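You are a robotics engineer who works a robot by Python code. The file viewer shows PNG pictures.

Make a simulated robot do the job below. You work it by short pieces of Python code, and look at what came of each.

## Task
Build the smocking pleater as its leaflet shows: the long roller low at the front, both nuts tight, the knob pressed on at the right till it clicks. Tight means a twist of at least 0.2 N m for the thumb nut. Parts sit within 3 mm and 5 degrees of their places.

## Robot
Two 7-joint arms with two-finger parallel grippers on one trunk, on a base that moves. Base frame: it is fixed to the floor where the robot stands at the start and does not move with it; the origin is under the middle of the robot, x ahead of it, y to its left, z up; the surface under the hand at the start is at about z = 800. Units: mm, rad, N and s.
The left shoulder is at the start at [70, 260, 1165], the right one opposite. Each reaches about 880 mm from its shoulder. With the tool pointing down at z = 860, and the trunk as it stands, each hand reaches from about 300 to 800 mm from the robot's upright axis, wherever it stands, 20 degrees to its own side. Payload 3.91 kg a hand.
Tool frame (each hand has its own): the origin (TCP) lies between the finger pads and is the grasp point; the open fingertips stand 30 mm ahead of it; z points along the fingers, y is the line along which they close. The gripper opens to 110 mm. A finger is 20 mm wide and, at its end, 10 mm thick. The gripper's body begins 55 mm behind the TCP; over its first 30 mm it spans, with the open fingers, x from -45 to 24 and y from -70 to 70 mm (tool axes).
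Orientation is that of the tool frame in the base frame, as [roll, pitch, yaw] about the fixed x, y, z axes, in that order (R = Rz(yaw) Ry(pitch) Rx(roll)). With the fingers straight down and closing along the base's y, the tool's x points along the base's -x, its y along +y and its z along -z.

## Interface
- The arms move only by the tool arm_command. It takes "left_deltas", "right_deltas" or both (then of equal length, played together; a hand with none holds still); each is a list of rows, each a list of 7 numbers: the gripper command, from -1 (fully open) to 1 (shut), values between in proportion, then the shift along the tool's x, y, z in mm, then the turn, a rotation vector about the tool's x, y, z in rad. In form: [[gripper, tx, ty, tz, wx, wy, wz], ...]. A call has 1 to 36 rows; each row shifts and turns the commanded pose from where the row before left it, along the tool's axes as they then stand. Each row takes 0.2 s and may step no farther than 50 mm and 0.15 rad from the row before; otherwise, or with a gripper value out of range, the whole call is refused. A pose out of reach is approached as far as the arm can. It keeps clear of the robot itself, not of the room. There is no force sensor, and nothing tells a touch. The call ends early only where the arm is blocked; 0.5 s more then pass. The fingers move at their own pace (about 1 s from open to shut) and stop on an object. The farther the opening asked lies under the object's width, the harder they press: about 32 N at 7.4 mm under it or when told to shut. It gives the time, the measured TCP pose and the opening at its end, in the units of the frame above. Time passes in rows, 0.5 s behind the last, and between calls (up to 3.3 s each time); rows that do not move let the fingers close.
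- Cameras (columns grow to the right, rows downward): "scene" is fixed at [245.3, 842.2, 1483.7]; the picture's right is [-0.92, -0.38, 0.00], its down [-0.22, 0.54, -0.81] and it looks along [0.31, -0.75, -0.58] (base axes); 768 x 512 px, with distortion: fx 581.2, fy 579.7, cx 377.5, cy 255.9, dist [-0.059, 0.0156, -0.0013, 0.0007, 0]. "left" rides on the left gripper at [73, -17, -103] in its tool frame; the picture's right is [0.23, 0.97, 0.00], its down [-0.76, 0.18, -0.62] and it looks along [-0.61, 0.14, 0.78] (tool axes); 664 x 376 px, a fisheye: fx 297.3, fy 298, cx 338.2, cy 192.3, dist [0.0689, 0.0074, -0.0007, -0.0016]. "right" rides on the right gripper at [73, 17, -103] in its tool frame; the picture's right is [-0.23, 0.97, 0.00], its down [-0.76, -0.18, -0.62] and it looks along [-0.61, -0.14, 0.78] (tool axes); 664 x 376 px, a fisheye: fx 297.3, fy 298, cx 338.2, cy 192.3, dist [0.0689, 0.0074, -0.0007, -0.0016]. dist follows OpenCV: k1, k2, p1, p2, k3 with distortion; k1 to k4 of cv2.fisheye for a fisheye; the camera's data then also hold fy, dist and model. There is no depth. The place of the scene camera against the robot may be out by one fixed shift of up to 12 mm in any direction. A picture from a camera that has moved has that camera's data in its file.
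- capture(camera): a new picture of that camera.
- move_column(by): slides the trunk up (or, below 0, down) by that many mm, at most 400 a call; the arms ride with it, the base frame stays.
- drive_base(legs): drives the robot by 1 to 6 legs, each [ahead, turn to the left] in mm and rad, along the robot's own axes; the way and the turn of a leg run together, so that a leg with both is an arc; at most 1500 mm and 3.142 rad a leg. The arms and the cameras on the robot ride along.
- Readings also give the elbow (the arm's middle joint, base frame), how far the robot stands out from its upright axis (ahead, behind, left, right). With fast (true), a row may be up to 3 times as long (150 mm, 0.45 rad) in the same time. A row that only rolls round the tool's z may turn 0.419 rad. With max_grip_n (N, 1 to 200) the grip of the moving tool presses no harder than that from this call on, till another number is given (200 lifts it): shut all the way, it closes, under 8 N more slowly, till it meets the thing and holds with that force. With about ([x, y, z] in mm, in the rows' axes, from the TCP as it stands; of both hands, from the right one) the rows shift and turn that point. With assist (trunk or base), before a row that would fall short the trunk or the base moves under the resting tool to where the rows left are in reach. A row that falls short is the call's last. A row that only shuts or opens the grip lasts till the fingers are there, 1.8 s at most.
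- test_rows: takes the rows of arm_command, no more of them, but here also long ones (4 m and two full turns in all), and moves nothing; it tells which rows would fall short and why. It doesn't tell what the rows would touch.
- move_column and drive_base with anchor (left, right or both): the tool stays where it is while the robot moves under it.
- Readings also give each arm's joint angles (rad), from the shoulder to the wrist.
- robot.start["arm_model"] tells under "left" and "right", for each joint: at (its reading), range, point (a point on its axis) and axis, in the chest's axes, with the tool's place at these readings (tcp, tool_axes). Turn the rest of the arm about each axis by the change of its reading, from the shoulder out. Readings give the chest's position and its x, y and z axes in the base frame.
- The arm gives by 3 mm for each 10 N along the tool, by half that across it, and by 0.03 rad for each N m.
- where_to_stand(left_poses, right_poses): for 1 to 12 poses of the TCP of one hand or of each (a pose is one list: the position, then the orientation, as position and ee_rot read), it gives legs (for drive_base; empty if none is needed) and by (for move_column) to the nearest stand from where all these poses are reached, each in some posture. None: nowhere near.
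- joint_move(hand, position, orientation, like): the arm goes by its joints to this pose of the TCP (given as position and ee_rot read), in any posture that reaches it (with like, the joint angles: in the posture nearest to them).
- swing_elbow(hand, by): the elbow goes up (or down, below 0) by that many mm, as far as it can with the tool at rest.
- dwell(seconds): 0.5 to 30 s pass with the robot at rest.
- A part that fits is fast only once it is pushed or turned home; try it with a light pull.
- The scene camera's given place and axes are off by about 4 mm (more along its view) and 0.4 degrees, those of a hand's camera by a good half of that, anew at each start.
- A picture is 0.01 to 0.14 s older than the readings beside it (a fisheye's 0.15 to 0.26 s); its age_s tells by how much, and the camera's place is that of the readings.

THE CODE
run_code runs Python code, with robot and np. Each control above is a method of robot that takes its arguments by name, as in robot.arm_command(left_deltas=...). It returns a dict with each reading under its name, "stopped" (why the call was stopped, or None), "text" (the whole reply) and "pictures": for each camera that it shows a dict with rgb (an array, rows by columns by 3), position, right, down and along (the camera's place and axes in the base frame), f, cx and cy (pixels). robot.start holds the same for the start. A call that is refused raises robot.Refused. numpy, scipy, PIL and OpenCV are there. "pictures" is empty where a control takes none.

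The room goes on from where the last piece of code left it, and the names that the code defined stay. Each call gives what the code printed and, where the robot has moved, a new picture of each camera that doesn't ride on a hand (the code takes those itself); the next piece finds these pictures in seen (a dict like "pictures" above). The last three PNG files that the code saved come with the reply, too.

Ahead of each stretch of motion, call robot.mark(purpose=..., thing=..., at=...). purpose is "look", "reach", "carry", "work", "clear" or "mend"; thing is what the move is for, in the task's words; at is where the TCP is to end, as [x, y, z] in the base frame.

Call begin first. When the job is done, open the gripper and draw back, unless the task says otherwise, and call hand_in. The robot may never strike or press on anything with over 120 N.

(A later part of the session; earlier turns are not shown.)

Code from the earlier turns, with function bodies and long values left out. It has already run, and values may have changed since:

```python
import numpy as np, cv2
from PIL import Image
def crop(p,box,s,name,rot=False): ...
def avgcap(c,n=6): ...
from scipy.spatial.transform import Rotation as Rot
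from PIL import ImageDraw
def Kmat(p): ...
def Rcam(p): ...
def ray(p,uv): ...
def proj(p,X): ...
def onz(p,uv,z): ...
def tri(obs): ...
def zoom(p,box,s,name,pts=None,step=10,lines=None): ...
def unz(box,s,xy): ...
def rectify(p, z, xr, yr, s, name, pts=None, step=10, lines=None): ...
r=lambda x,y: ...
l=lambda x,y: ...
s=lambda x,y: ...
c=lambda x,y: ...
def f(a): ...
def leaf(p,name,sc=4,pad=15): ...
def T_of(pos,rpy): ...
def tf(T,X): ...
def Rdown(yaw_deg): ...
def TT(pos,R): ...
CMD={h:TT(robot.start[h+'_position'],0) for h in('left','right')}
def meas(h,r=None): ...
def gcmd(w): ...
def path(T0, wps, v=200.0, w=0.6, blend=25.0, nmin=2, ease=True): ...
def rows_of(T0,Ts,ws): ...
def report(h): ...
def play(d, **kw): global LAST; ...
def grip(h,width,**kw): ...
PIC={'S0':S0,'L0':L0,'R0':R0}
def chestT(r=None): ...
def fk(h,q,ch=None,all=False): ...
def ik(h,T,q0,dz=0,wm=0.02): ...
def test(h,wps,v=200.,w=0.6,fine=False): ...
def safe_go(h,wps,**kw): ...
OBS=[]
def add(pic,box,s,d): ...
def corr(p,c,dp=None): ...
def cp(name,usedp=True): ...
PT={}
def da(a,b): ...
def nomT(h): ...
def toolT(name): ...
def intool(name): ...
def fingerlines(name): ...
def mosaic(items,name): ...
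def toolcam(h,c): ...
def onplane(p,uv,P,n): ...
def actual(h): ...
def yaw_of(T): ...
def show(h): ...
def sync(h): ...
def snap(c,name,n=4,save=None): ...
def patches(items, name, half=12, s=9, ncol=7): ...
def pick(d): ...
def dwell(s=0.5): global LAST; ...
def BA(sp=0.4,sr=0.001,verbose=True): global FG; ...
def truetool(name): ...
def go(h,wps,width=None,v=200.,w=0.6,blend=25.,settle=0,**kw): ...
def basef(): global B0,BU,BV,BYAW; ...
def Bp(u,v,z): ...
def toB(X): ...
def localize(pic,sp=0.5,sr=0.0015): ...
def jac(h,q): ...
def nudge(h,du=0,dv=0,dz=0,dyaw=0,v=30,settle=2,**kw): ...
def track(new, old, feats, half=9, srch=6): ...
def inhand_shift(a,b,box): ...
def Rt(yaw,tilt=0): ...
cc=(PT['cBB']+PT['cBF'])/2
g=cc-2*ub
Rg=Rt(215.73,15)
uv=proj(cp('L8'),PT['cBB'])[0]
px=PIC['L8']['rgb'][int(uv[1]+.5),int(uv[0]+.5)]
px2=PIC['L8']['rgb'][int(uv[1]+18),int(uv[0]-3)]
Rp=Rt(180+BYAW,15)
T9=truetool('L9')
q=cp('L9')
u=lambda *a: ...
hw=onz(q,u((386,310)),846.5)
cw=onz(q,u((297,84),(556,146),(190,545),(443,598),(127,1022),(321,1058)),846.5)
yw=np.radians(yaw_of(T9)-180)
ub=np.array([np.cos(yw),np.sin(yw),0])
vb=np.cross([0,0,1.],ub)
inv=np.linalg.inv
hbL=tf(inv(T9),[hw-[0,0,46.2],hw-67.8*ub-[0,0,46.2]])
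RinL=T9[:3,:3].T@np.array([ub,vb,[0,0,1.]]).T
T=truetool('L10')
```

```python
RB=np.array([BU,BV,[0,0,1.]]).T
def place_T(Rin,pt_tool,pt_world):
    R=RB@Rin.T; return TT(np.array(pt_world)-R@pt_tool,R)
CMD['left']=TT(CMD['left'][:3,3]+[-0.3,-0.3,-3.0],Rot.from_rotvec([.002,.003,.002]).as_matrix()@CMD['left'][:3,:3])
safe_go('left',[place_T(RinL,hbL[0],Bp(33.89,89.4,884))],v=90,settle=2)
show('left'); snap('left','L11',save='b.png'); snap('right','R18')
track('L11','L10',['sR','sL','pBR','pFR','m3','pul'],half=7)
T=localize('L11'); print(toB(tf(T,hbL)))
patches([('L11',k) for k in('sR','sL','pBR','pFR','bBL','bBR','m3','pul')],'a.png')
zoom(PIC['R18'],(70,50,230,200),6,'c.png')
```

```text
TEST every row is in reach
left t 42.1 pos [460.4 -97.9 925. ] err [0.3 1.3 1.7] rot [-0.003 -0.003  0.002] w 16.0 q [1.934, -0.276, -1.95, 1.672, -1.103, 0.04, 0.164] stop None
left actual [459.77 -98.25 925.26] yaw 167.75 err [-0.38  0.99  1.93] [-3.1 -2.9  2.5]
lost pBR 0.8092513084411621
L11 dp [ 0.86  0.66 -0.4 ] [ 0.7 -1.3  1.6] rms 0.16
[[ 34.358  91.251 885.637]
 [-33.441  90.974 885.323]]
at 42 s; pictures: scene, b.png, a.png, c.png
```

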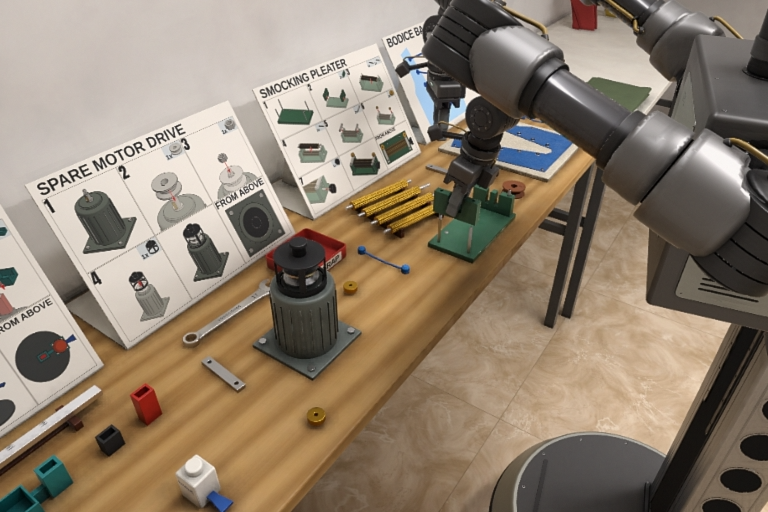

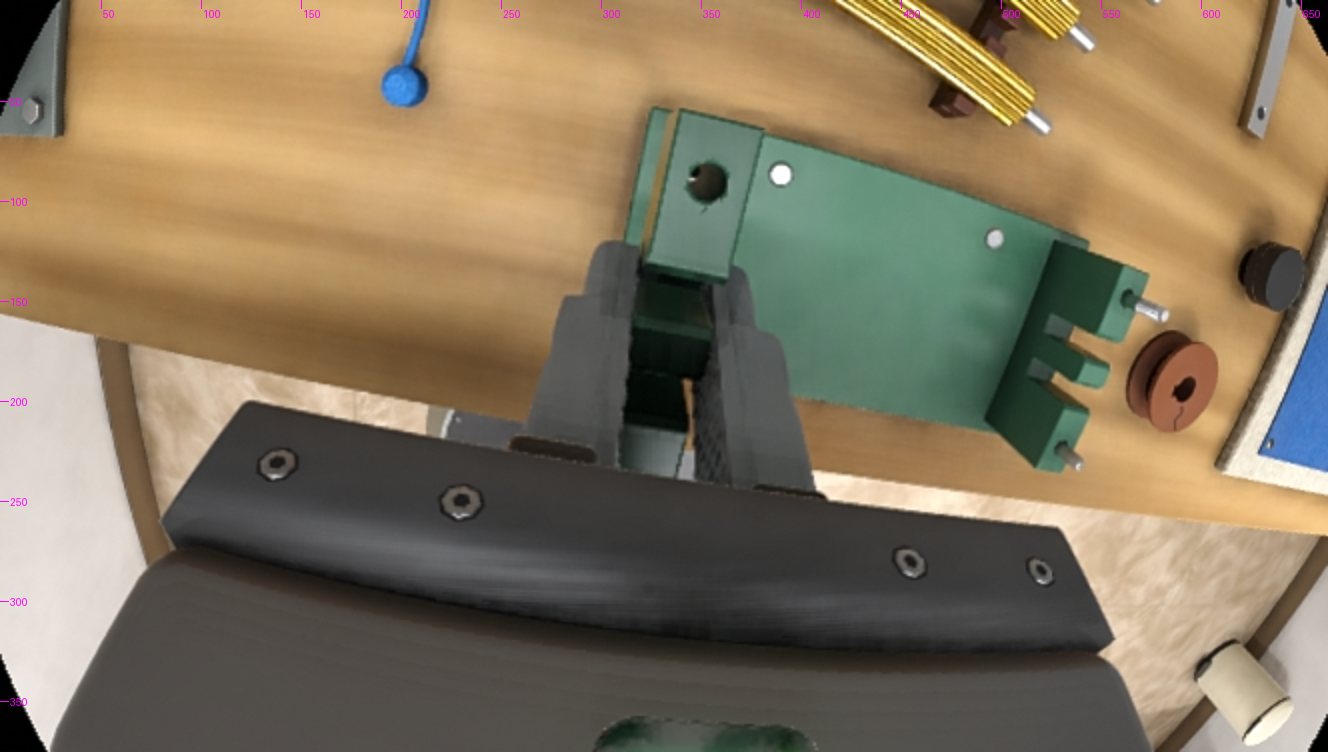

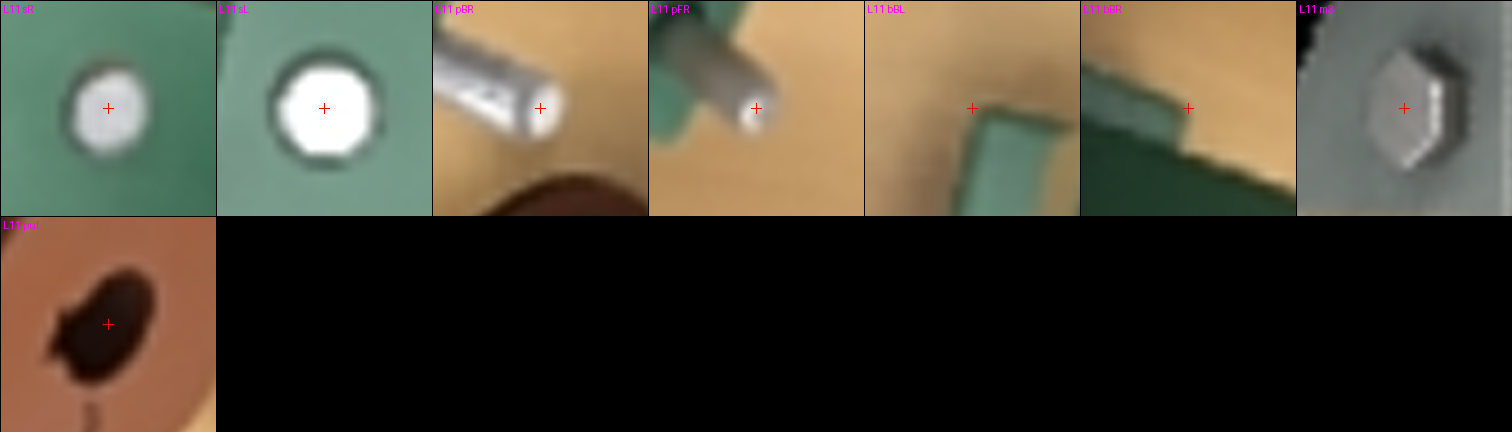

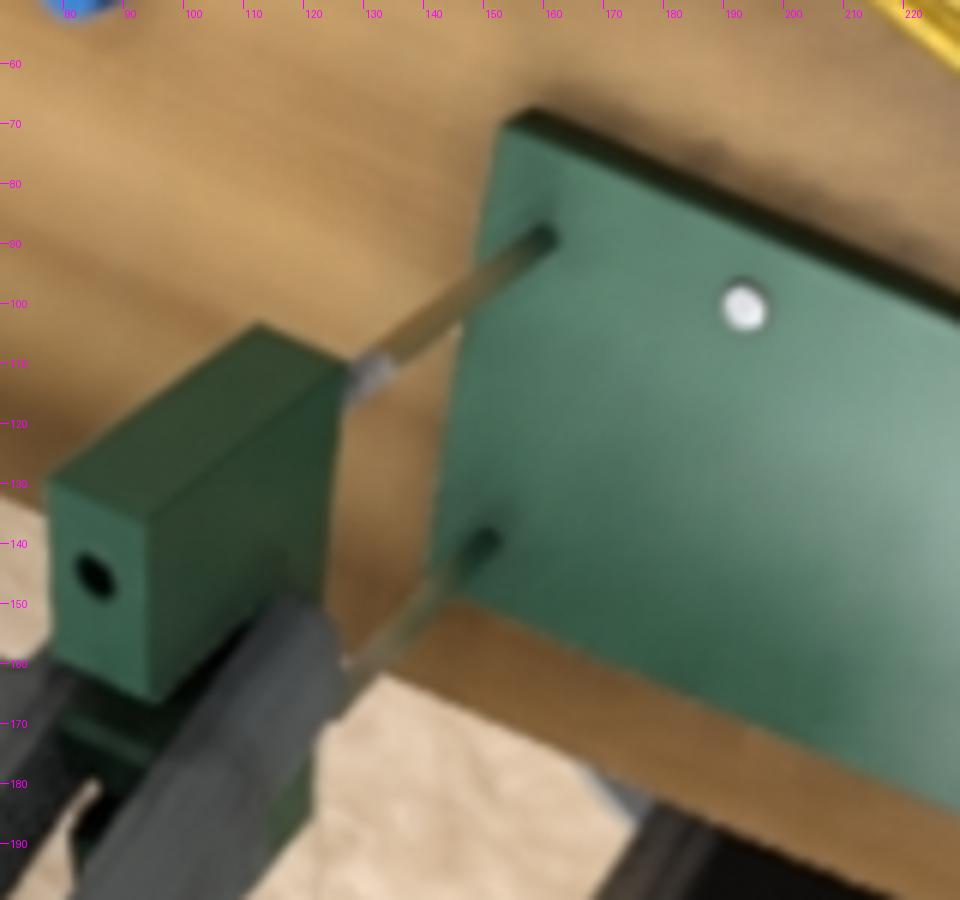

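```python
nudge('left',-0.4,-1.7,-4.2)
show('left'); snap('left','L12'); snap('right','R18')
track('L12','L11',['sR','sL','pBR','pFR','m3','pul'],half=7)
T=localize('L12'); hh=tf(T,hbL); print(toB(hh))
track('R18','R17',['sR','sL','bBL','kAF','kAB','r1R'],half=6); localize('R18')
Rw=T[:3,:3]@RinL; c0=hh.mean(0)
cor=lambda a,b,c:c0+Rw@np.array([a,b,c])
L=[[cor(45.8,8,0),cor(45.8,-8,0),cor(-45.8,-8,0)],[cor(45.8,8,0),cor(45.8,8,46.2),cor(45.8,-8,46.2),cor(45.8,-8,0)]]
zoom(PIC['R18'],(70,80,170,180),10,'c.png',lines=[proj(cp('R18'),x) for x in L],pts=proj(cp('R18'),[cor(33.9,0,46.2),PT['pBL'],PT['pBL']*[1,1,0]+[0,0,810.8],PT['pFL']*[1,1,0]+[0,0,810.8]]))
zoom(PIC['L12'],(320,50,400,130),10,'b.png')
```

```text
left t 43.0 pos [ 461.2 -100.6  922.3] err [1.8 0.2 3.2] rot [-0.003 -0.003  0.002] w 16.0 q [1.929, -0.283, -1.953, 1.663, -1.103, 0.038, 0.162] stop None
left actual [ 461.32 -101.71  923.13] yaw 167.7 err [ 1.93 -0.9   4.  ] [-2.2 -3.3  2. ]
L12 dp [-0.52  1.18 -1.58] [0.2 0.6 0.9] rms 0.23
[[ 34.869  88.297 882.369]
 [-32.93   88.101 882.16 ]]
R18 dp [-0.54 -0.13  0.37] [0.1 1.9 0.3] rms 0.19
at 43 s; pictures: scene, c.png, b.png
```

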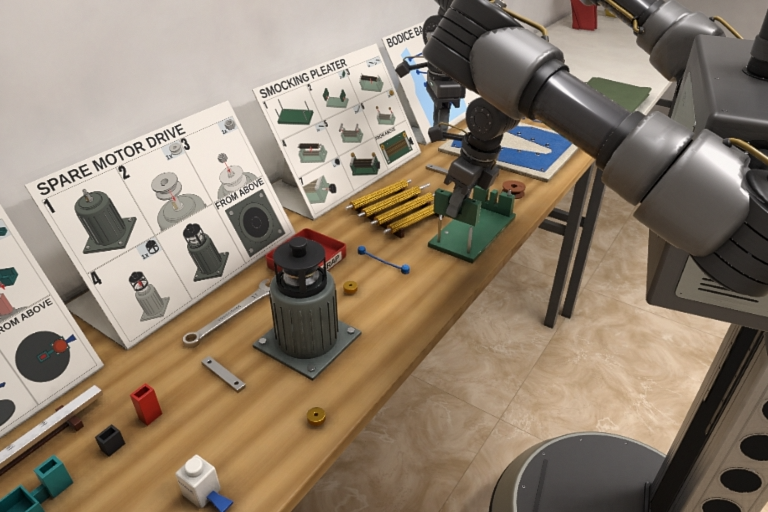

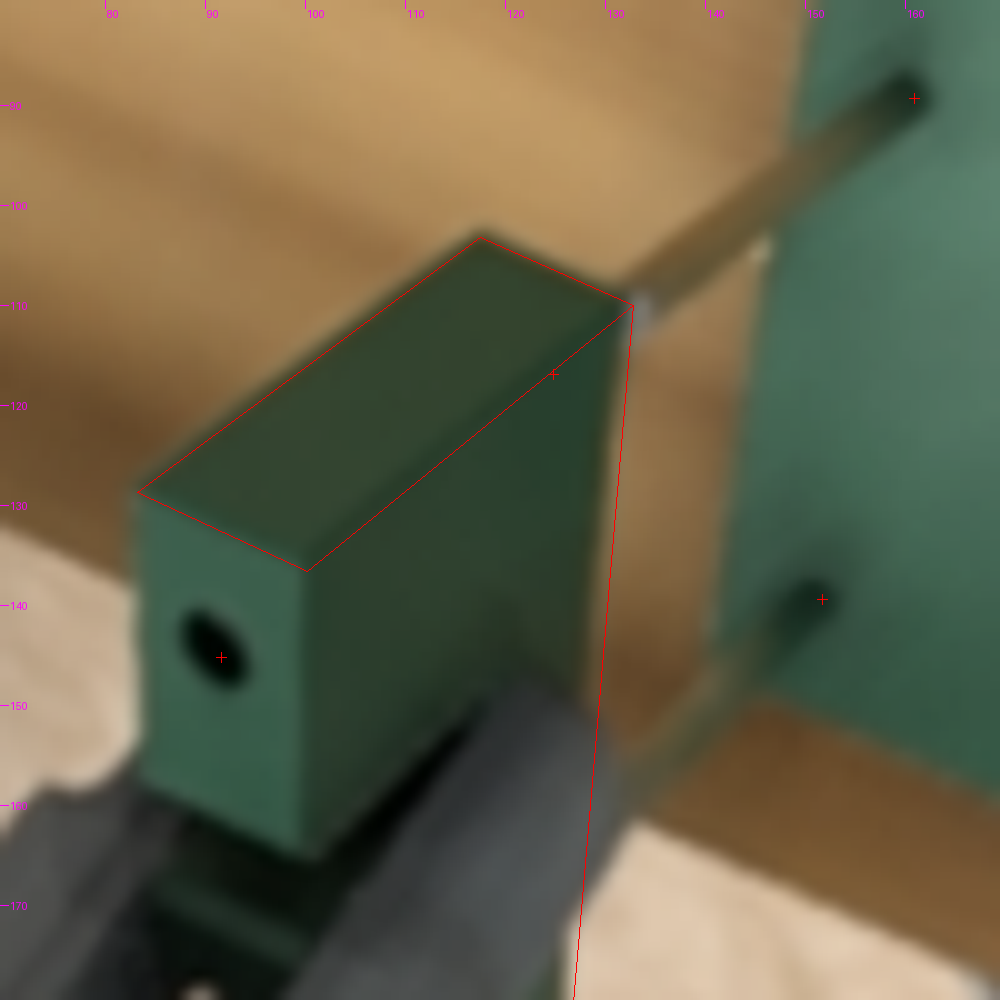

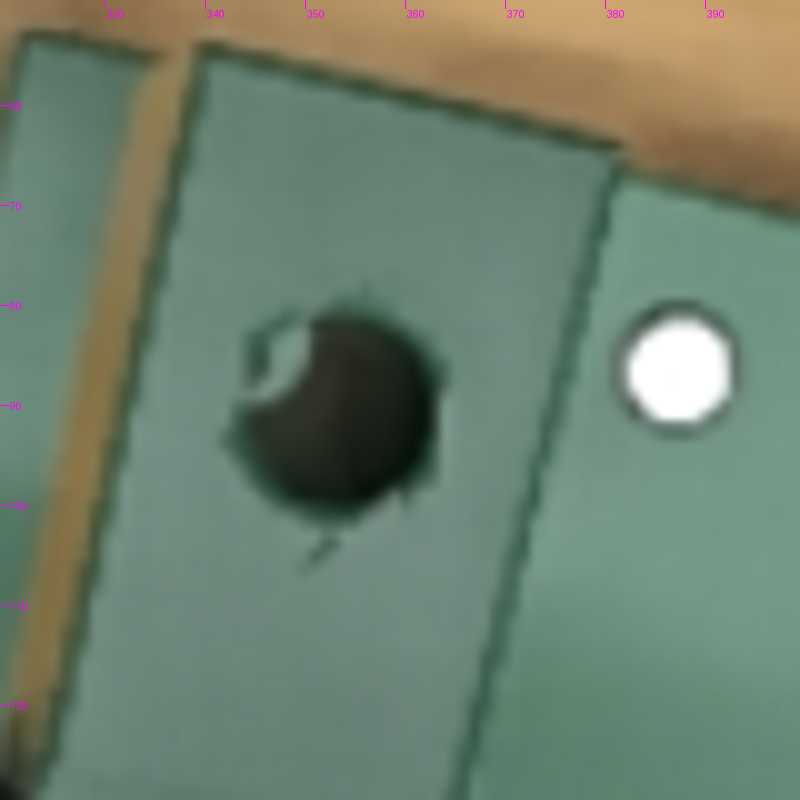

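```python
T0=CMD['left'].copy()
a=TT(T0[:3,3]-0.9*BU+0.9*BV+[0,0,-1.5],T0[:3,:3]); b=TT(a[:3,3]+[0,0,-5.5],T0[:3,:3])
go('left',[a,b],v=10,blend=0,settle=2)
show('left'); snap('left','L13')
track('L13','L12',['sR','sL','pBR','pFR','m3','pul'],half=7)
T=localize('L13',sp=0.9); hh=tf(T,hbL); print(toB(hh),'cmd',toB(tf(CMD['left'],hbL))); inhand_shift('L12','L13',(330,100,372,145))
zoom(PIC['L13'],(320,50,400,130),10,'b.png')
```

```text
left t 44.8 pos [459.4 -98.4 915.5] err [0.7 1.3 3.4] rot [-0.003 -0.003  0.002] w 16.0 q [1.916, -0.283, -1.96, 1.67, -1.1, 0.023, 0.168] stop None
left actual [ 457.51 -100.06  915.91] yaw 167.7 err [-1.2  -0.32  3.78] [-1.8 -1.5  1.9]
lost m3 0.5882366895675659
L13 dp [ 1.73  0.53 -0.53] [ 0.8 -1.2  0.8] rms 0.19
[[ 33.311  89.097 876.095]
 [-34.488  88.913 875.898]] cmd [[ 32.59  88.6  872.8 ]
 [-35.21  88.6  872.8 ]]
in-hand shift px [0. 0.] 1.0
at 45 s; pictures: scene, b.png
```

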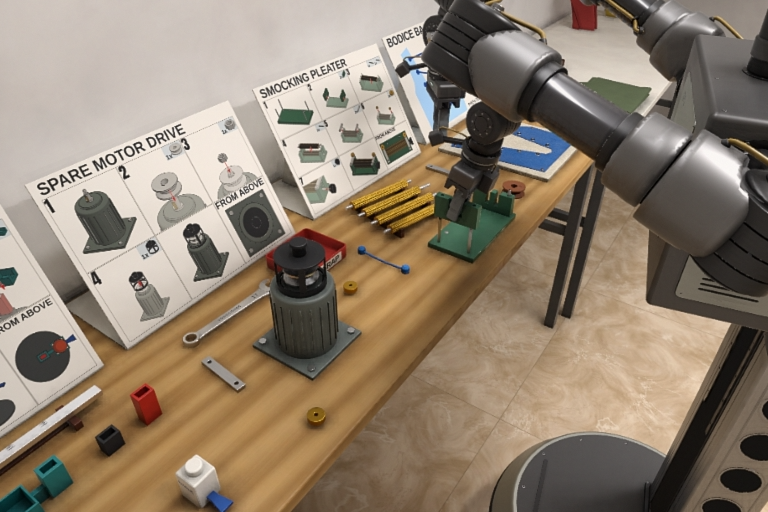

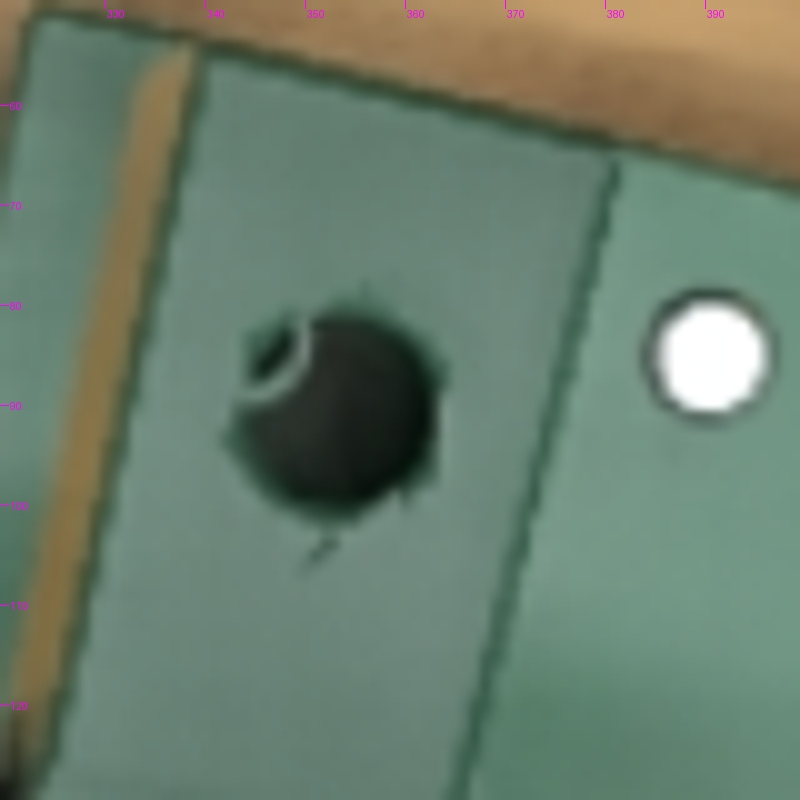

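```python
nudge('left',0.3,0.3,-10,v=16,settle=1)
A=show('left'); snap('left','L14'); d=inhand_shift('L12','L14',(330,100,372,145))
if np.abs(d).max()<1 and A[2,3]-CMD['left'][2,3]<6:
    nudge('left',0,0,-54.5,v=45,settle=2)
    A=show('left'); snap('left','L15',save='a.png'); d=inhand_shift('L12','L15',(330,120,372,145)); print(toB(tf(A,hbL)))
snap('right','R19'); zoom(PIC['R19'],(70,50,230,200),6,'c.png')
```

```text
left t 46.4 pos [459.9 -98.2 905.1] err [0.8 1.3 3. ] rot [-0.003 -0.003  0.002] w 16.0 q [1.895, -0.286, -1.976, 1.66, -1.093, 0.005, 0.162] stop None
left actual [ 459.8  -100.36  906.58] yaw 167.65 err [ 0.74 -0.85  4.46] [-4.  -2.4  0.6]
in-hand shift px [0. 0.] 0.99
left t 48.7 pos [459.2 -97.2 851.3] err [0.1 2.3 3.7] rot [-0.  0. -0.] w 16.0 q [1.759, -0.297, -2.007, 1.606, -1.105, -0.096, 0.115] stop None
left actual [460.34 -99.76 852.56] yaw 167.79 err [ 1.28 -0.25  4.93] [-2.   1.6  3.3]
in-hand shift px [ 0.   -0.25] 0.98
[[ 34.146  88.961 813.192]
 [-33.653  88.738 813.27 ]]
at 49 s; pictures: scene, a.png, c.png
```

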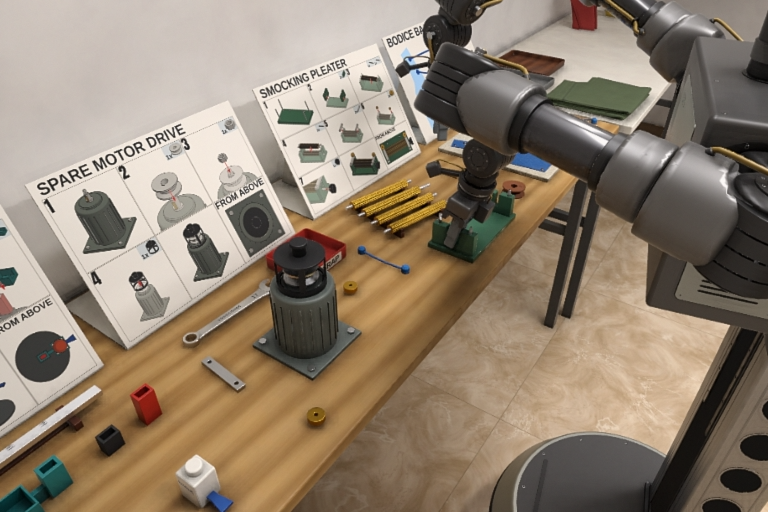

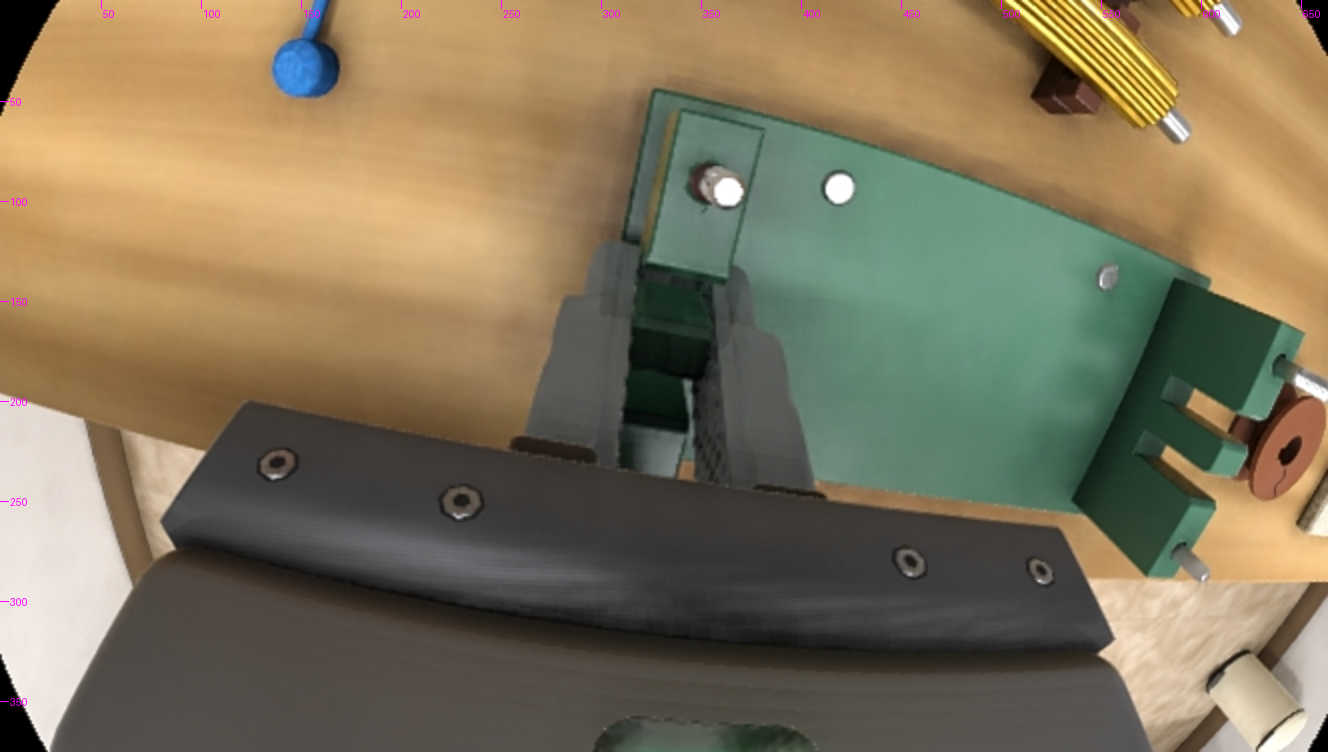

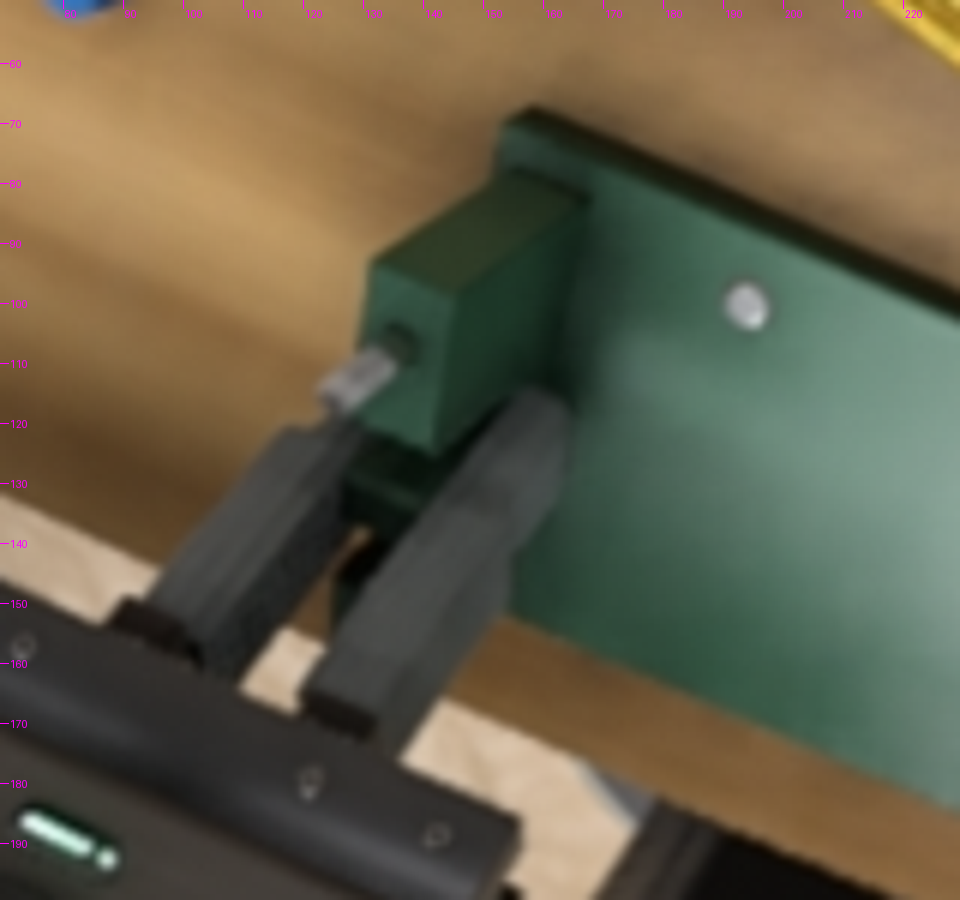

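```python
ra=np.radians(63.62); RU=np.array([np.cos(ra),np.sin(ra),0]); RV=np.cross([0,0,1.],RU)  # along roller (to left end), across (toward robot)
def rectf(p,O,e1,e2,r1,r2,s,name=None,step=10,pts=None,lines=None):
    # picture x = e1 coordinate, picture y (down) = e2 coordinate
    a=np.arange(r1[0],r1[1],1/s)+.5/s; b=np.arange(r2[0],r2[1],1/s)+.5/s
    A,Bq=np.meshgrid(a,b); X=O+A.reshape(-1,1)*e1+Bq.reshape(-1,1)*e2
    uv=proj(p,X).astype(np.float32)
    im=Image.fromarray(cv2.remap(p['rgb'],uv[:,0].reshape(A.shape),uv[:,1].reshape(A.shape),cv2.INTER_CUBIC)); d=ImageDraw.Draw(im)
    f=lambda x,y:((x-r1[0])*s,(y-r2[0])*s)
    for x in range(int(r1[0]//step+1)*step,int(r1[1]),step):
        d.line([f(x,r2[0]),(f(x,0)[0],8)],fill=(255,0,255)); d.text((f(x,0)[0]+2,8),str(x),fill=(255,0,255))
    for y in range(int(r2[0]//step+1)*step,int(r2[1]),step):
        d.line([f(r1[0],y),(8,f(0,y)[1])],fill=(255,0,255)); d.text((10,f(0,y)[1]-5),str(y),fill=(255,0,255))
    for L in (lines or []): d.line([f(*q) for q in L],fill=(255,0,0))
    if name: im.save(name)
    return im
def hcat(ims,name,vert=False):
    if vert:
        out=Image.new('RGB',(max(i.width for i in ims),sum(i.height for i in ims))); y=0
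        for i in ims: out.paste(i,(0,y)); y+=i.height
    else:
        out=Image.new('RGB',(sum(i.width for i in ims),max(i.height for i in ims))); x=0
        for i in ims: out.paste(i,(x,0)); x+=i.width
    out.save(name)
RO=PT['r1R'].copy(); RO[2]=822
for k in('r1R','r2R','r3R','r4R','r1L','r2L','r3L','r4L'): print(k,((PT[k]-RO)@RU).round(1),((PT[k]-RO)@-RV).round(1),PT[k][2].round(1))
hcat([rectf(cp(n),RO,RU,-RV,(-30,50),(-20,145),6) for n in('R5','R3','R17')],'a.png')
hcat([rectf(cp(n),RO,RU,-RV,(-30,215),(-20,145),3) for n in('R3','R1')],'b.png')
hcat([rectf(cp(n),RO,RU,-RV,(-30,215),(-20,145),3) for n in('R0','S0')],'c.png')
```

```text
r1R 0.0 0.0 821.5
r2R -0.4 42.0 821.6
r3R -20.8 83.9 822.2
r4R -1.4 125.8 822.5
r1L 193.6 0.1 823.6
r2L 193.6 41.6 824.2
r3L 193.8 84.4 823.0
r4L 193.7 125.9 823.3
at 49 s; pictures: a.png, b.png, c.png
```

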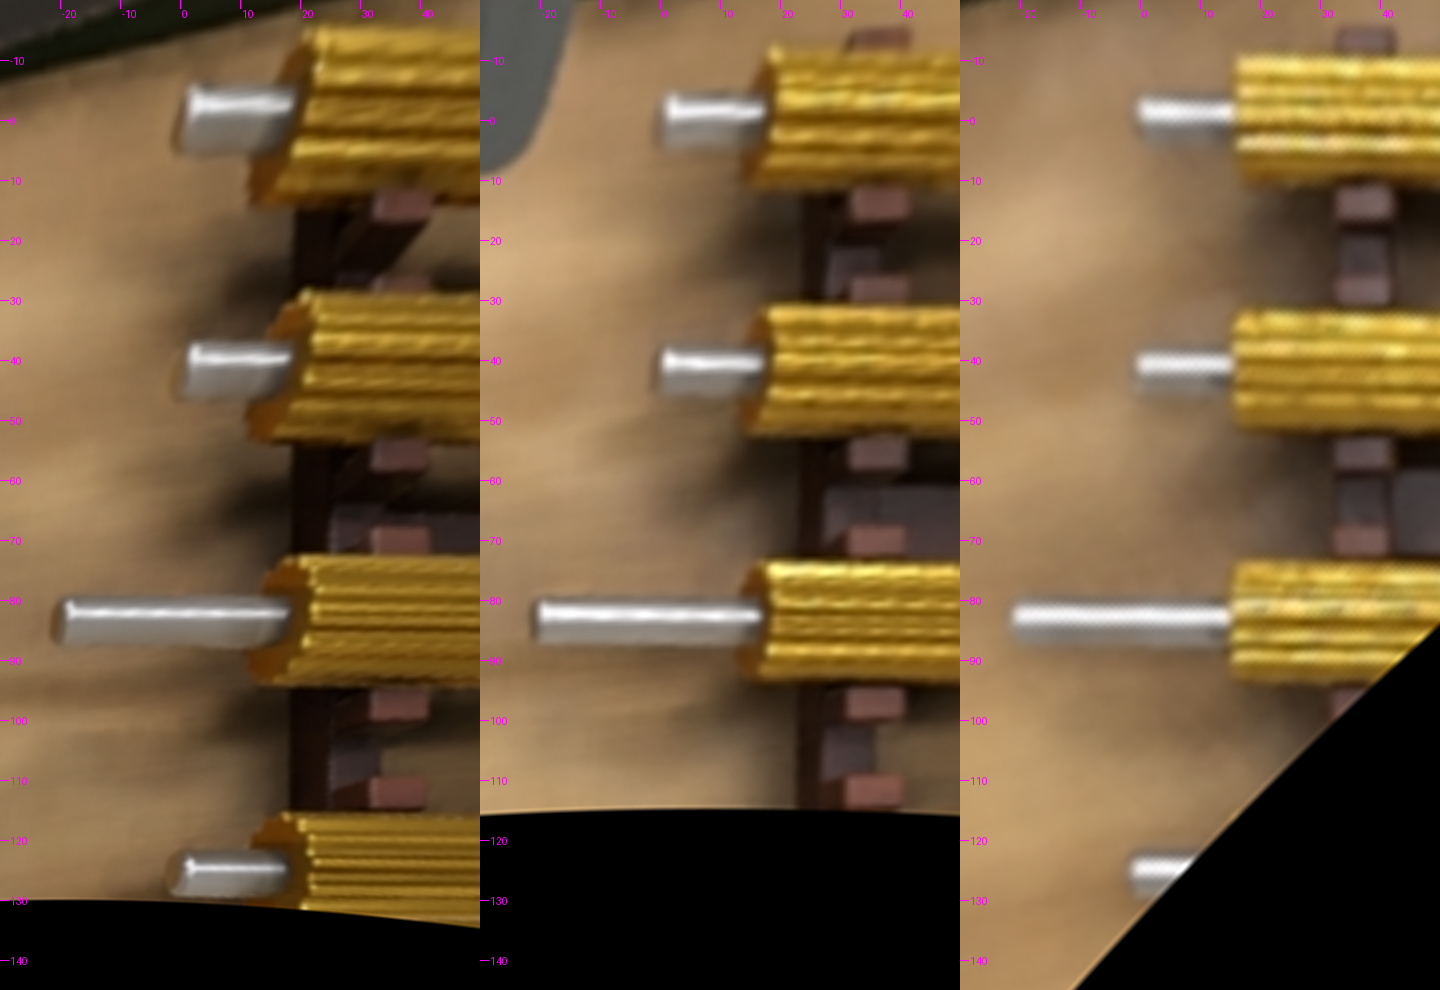

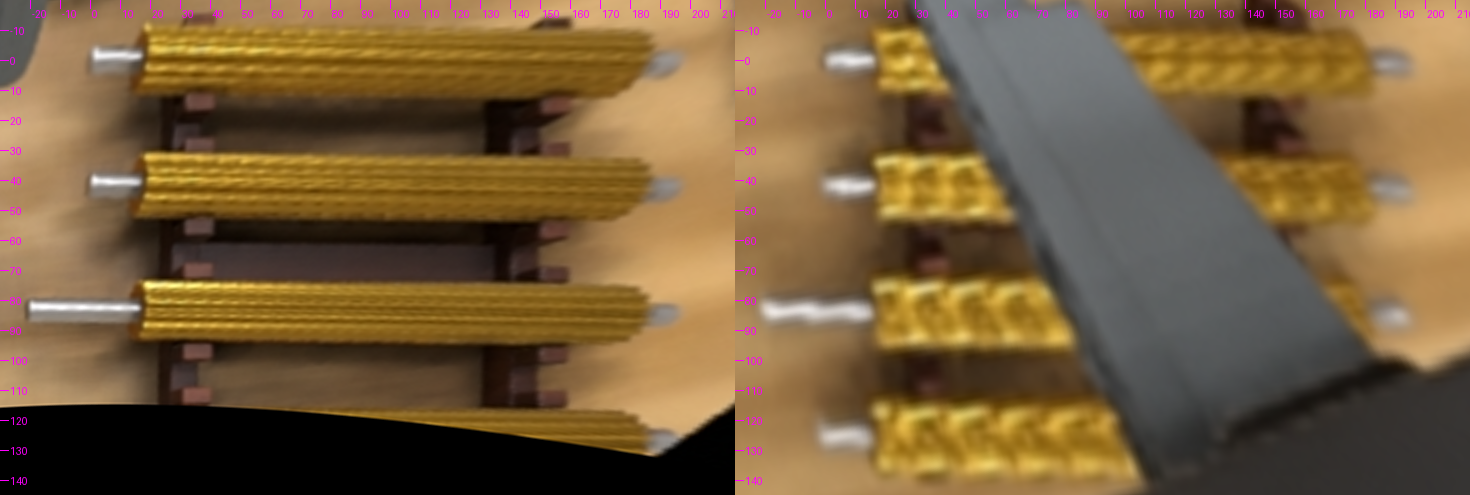

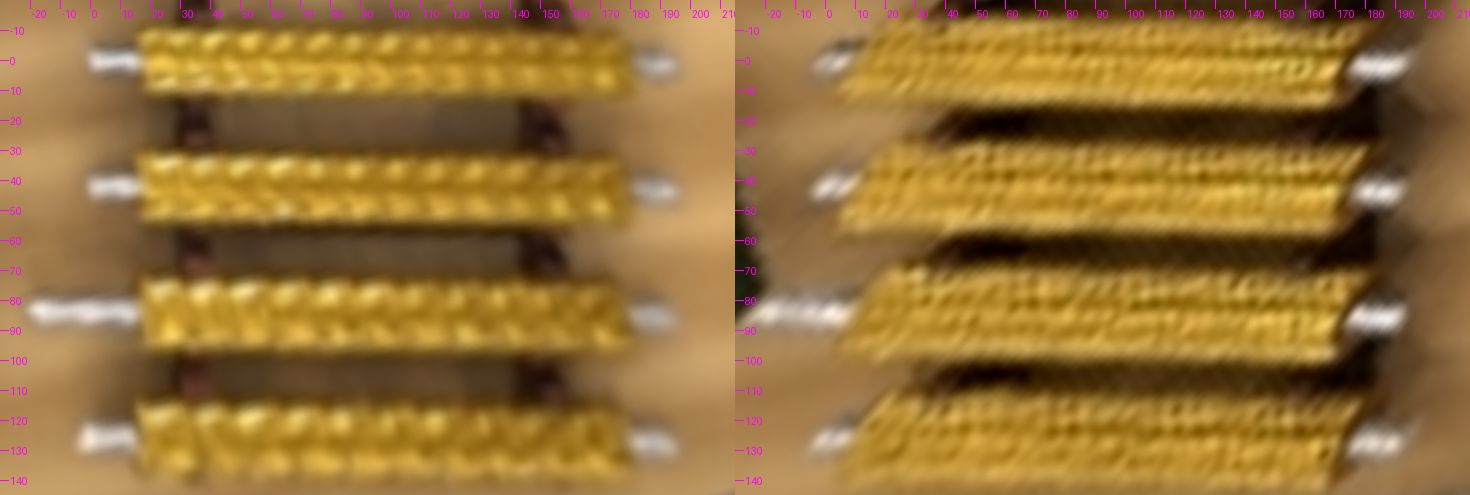

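```python
nudge('left',0,0,-1.8,v=15,settle=0)
robot.mark(purpose='clear',thing='left side cheek',at=[515,70,975])
grip('left',30)
def Rp_(al,ac,z): return np.array([RO[0],RO[1],0])+al*RU-ac*RV+np.array([0,0,z])
RYAW=63.62-180
Cl=CMD['left']
wl=[TT(Cl[:3,3]+[0,0,95]-8*BU,Cl[:3,:3]),TT([515,70,975],Rt(175,12))]
wr=[TT(Rp_(140,75,950),RYAW)]
ok=all('every row is in reach' in test(h,w)['text'] for h,w in(('right',wr),('left',wl)))
if ok:
    Tl=path(CMD['left'],wl,v=170,w=0.6,blend=30); Tr=path(CMD['right'],wr,v=150,w=0.6)
    play({'left':(Tl[:5],30)})
    robot.mark(purpose='reach',thing='long roller',at=list(Rp_(96.5,84,848)))
    play({'left':(Tl[5:],30),'right':(Tr+[Tr[-1]]*2,29)})
    show('right');show('left')
    snap('right','R20',save='a.png'); snap('left','L16',save='b.png')
    rectf(cp('R20'),RO,RU,-RV,(-30,215),(-20,145),6,'c.png')
```

```text
left t 49.2 pos [459.2 -97.2 851.3] err [0.1 2.3 5.5] rot [-0.  0. -0.] w 16.0 q [1.759, -0.297, -2.007, 1.604, -1.105, -0.094, 0.115] stop None
left t 50.1 pos [458.5 -99.9 847.8] err [-0.6 -0.4  2. ] rot [-0.  0. -0.] w 29.6 q [1.752, -0.302, -2.012, 1.6, -1.101, -0.099, 0.115] stop None
TEST every row is in reach
TEST every row is in reach
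left t 51.6 pos [460.  -70.3 950.2] err [-1.1  1.5  4.1] rot [ 0.001  0.003 -0.002] w 29.6 q [1.939, -0.18, -1.848, 1.745, -1.211, 0.051, 0.159] stop None
left t 53.7 pos [515.4  70.3 978.2] err [0.4 0.3 3.2] rot [ 0.002 -0.004 -0.006] w 29.6 q [1.976, 0.175, -1.902, 1.862, -1.216, 0.096, 0.012] stop None
right t 53.7 pos [ 646.7 -164.9  950. ] err [-1.6 -0.4  0. ] rot [ 0.002 -0.005 -0.   ] w 29.7 q [1.899, 0.126, -2.225, 1.126, -1.14, 0.55, -1.669] stop None
right actual [ 648.09 -164.44  948.57] yaw -116.33 err [-0.19  0.07 -1.43] [ 3.4 -4.9  0.9]
left actual [514.91  68.47 978.59] yaw 174.65 err [-0.09 -1.53  3.59] [ 2.3 -3.1 -5.6]
at 54 s; pictures: scene, a.png, b.png, c.png
```

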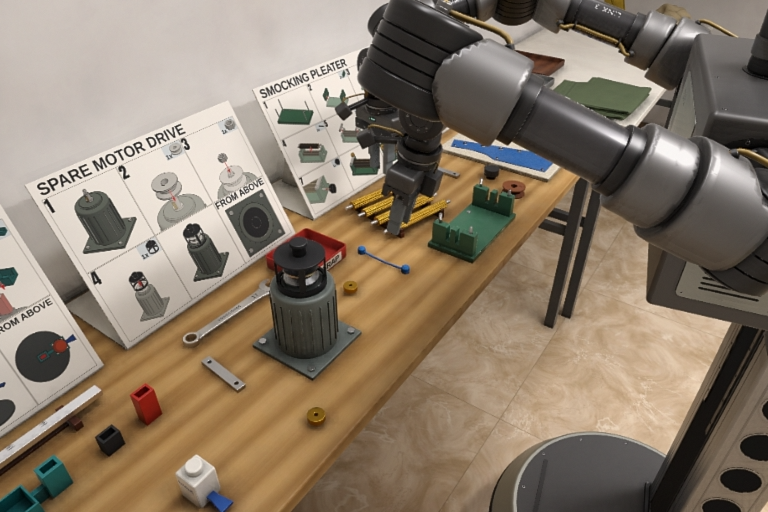

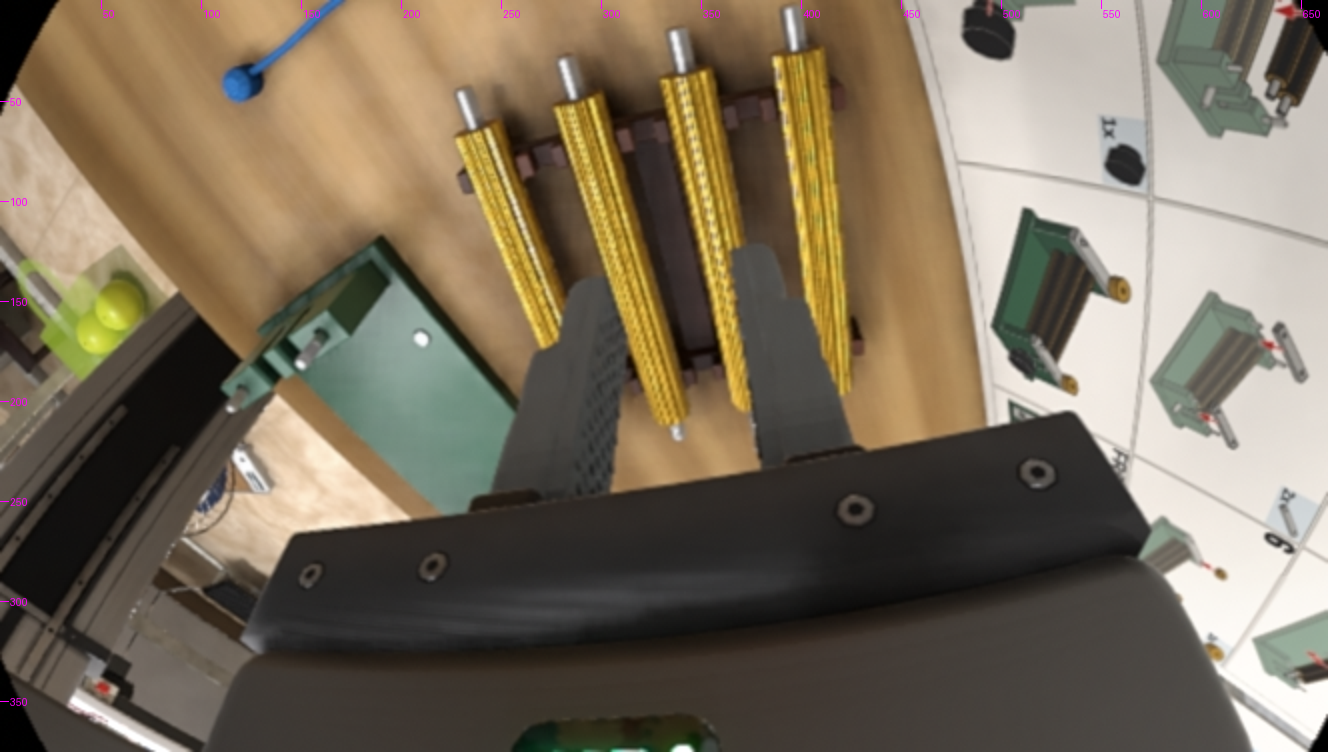

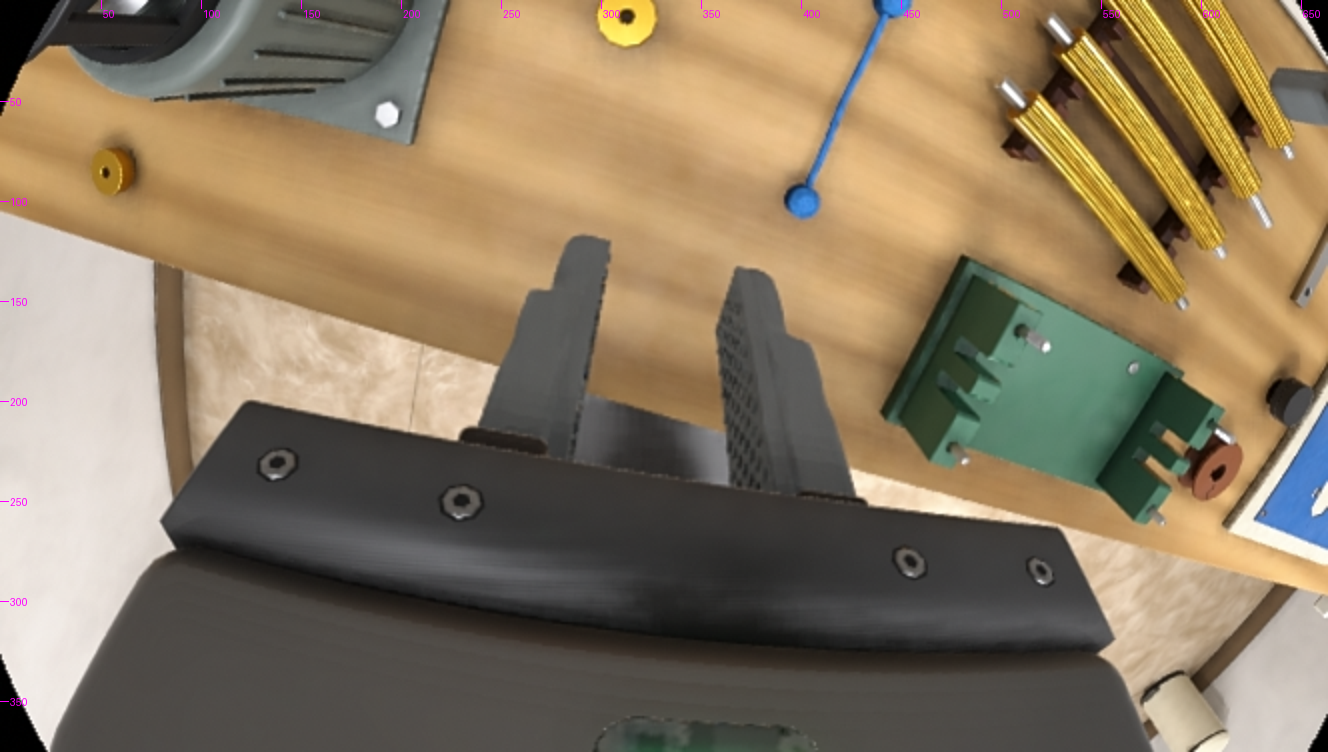

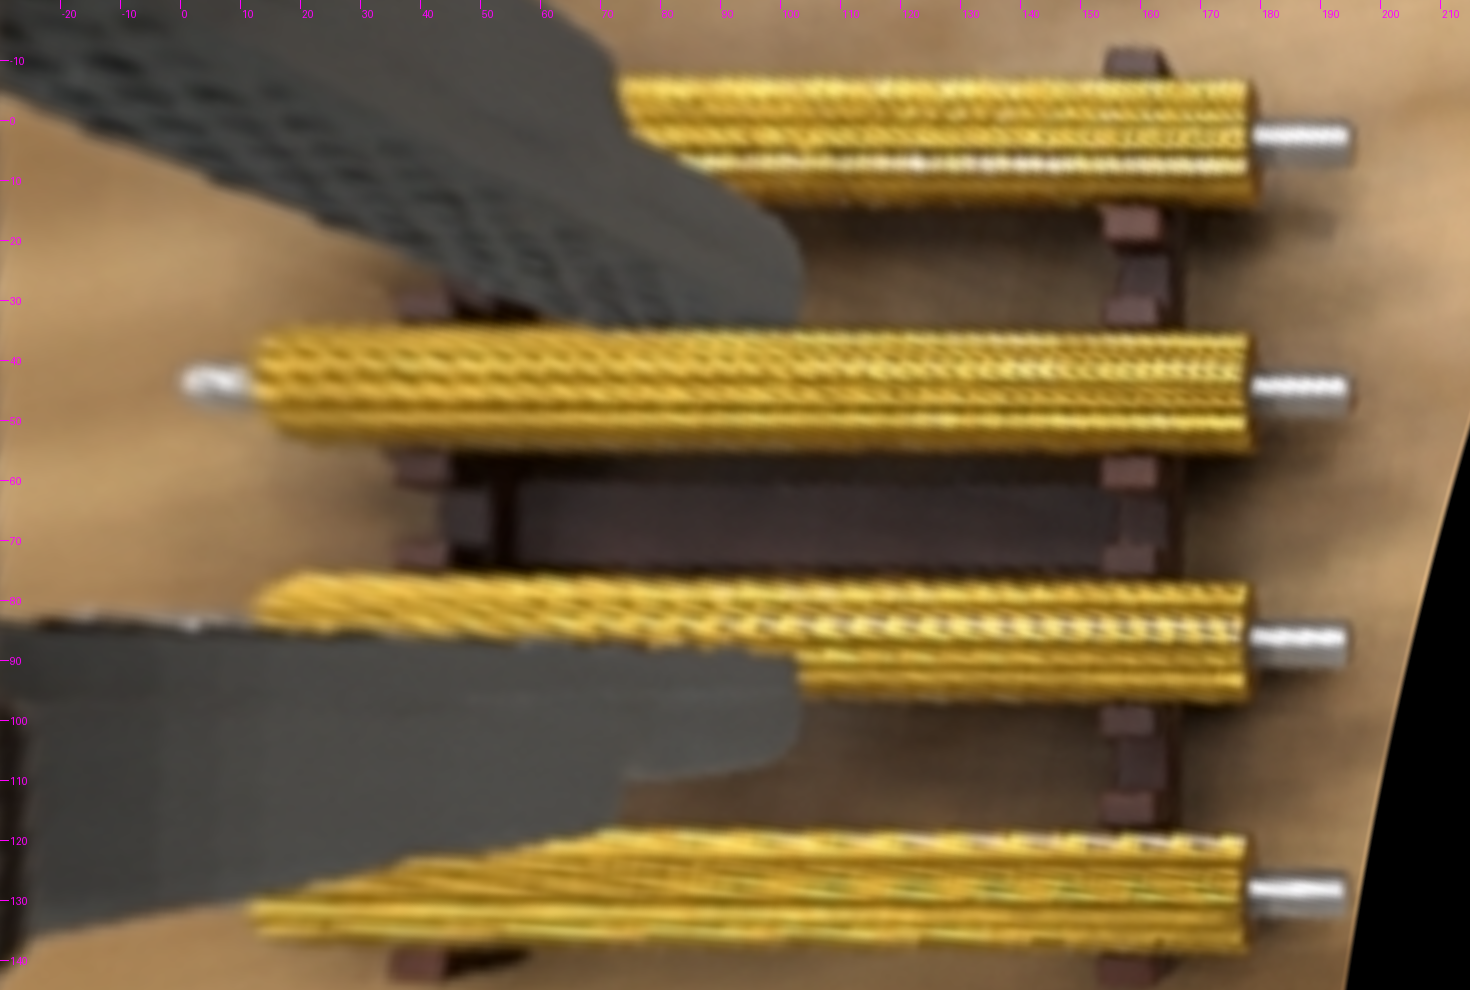

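```python
for i in range(4): PT[f'r{i+1}L']=Rp_(194.5,2.5+42*i,822)
it=[('R20',k) for k in('r1L','r2L','r3L','r4L','r2R','sL','pBL','pFL','bBL')]+[('L16',k) for k in('r1L','r2L','r1R','r2R','r3R','r4R','sR','pBL','pFL','pBR','pFR','bBL','bFL','pul','m3','n1','n2','kAF')]+[('R5','r1L')]
patches(it,'a.png')
zoom(PIC['R20'],(215,0,425,100),7,'b.png')
```

```text
at 54 s; pictures: a.png, b.png
```

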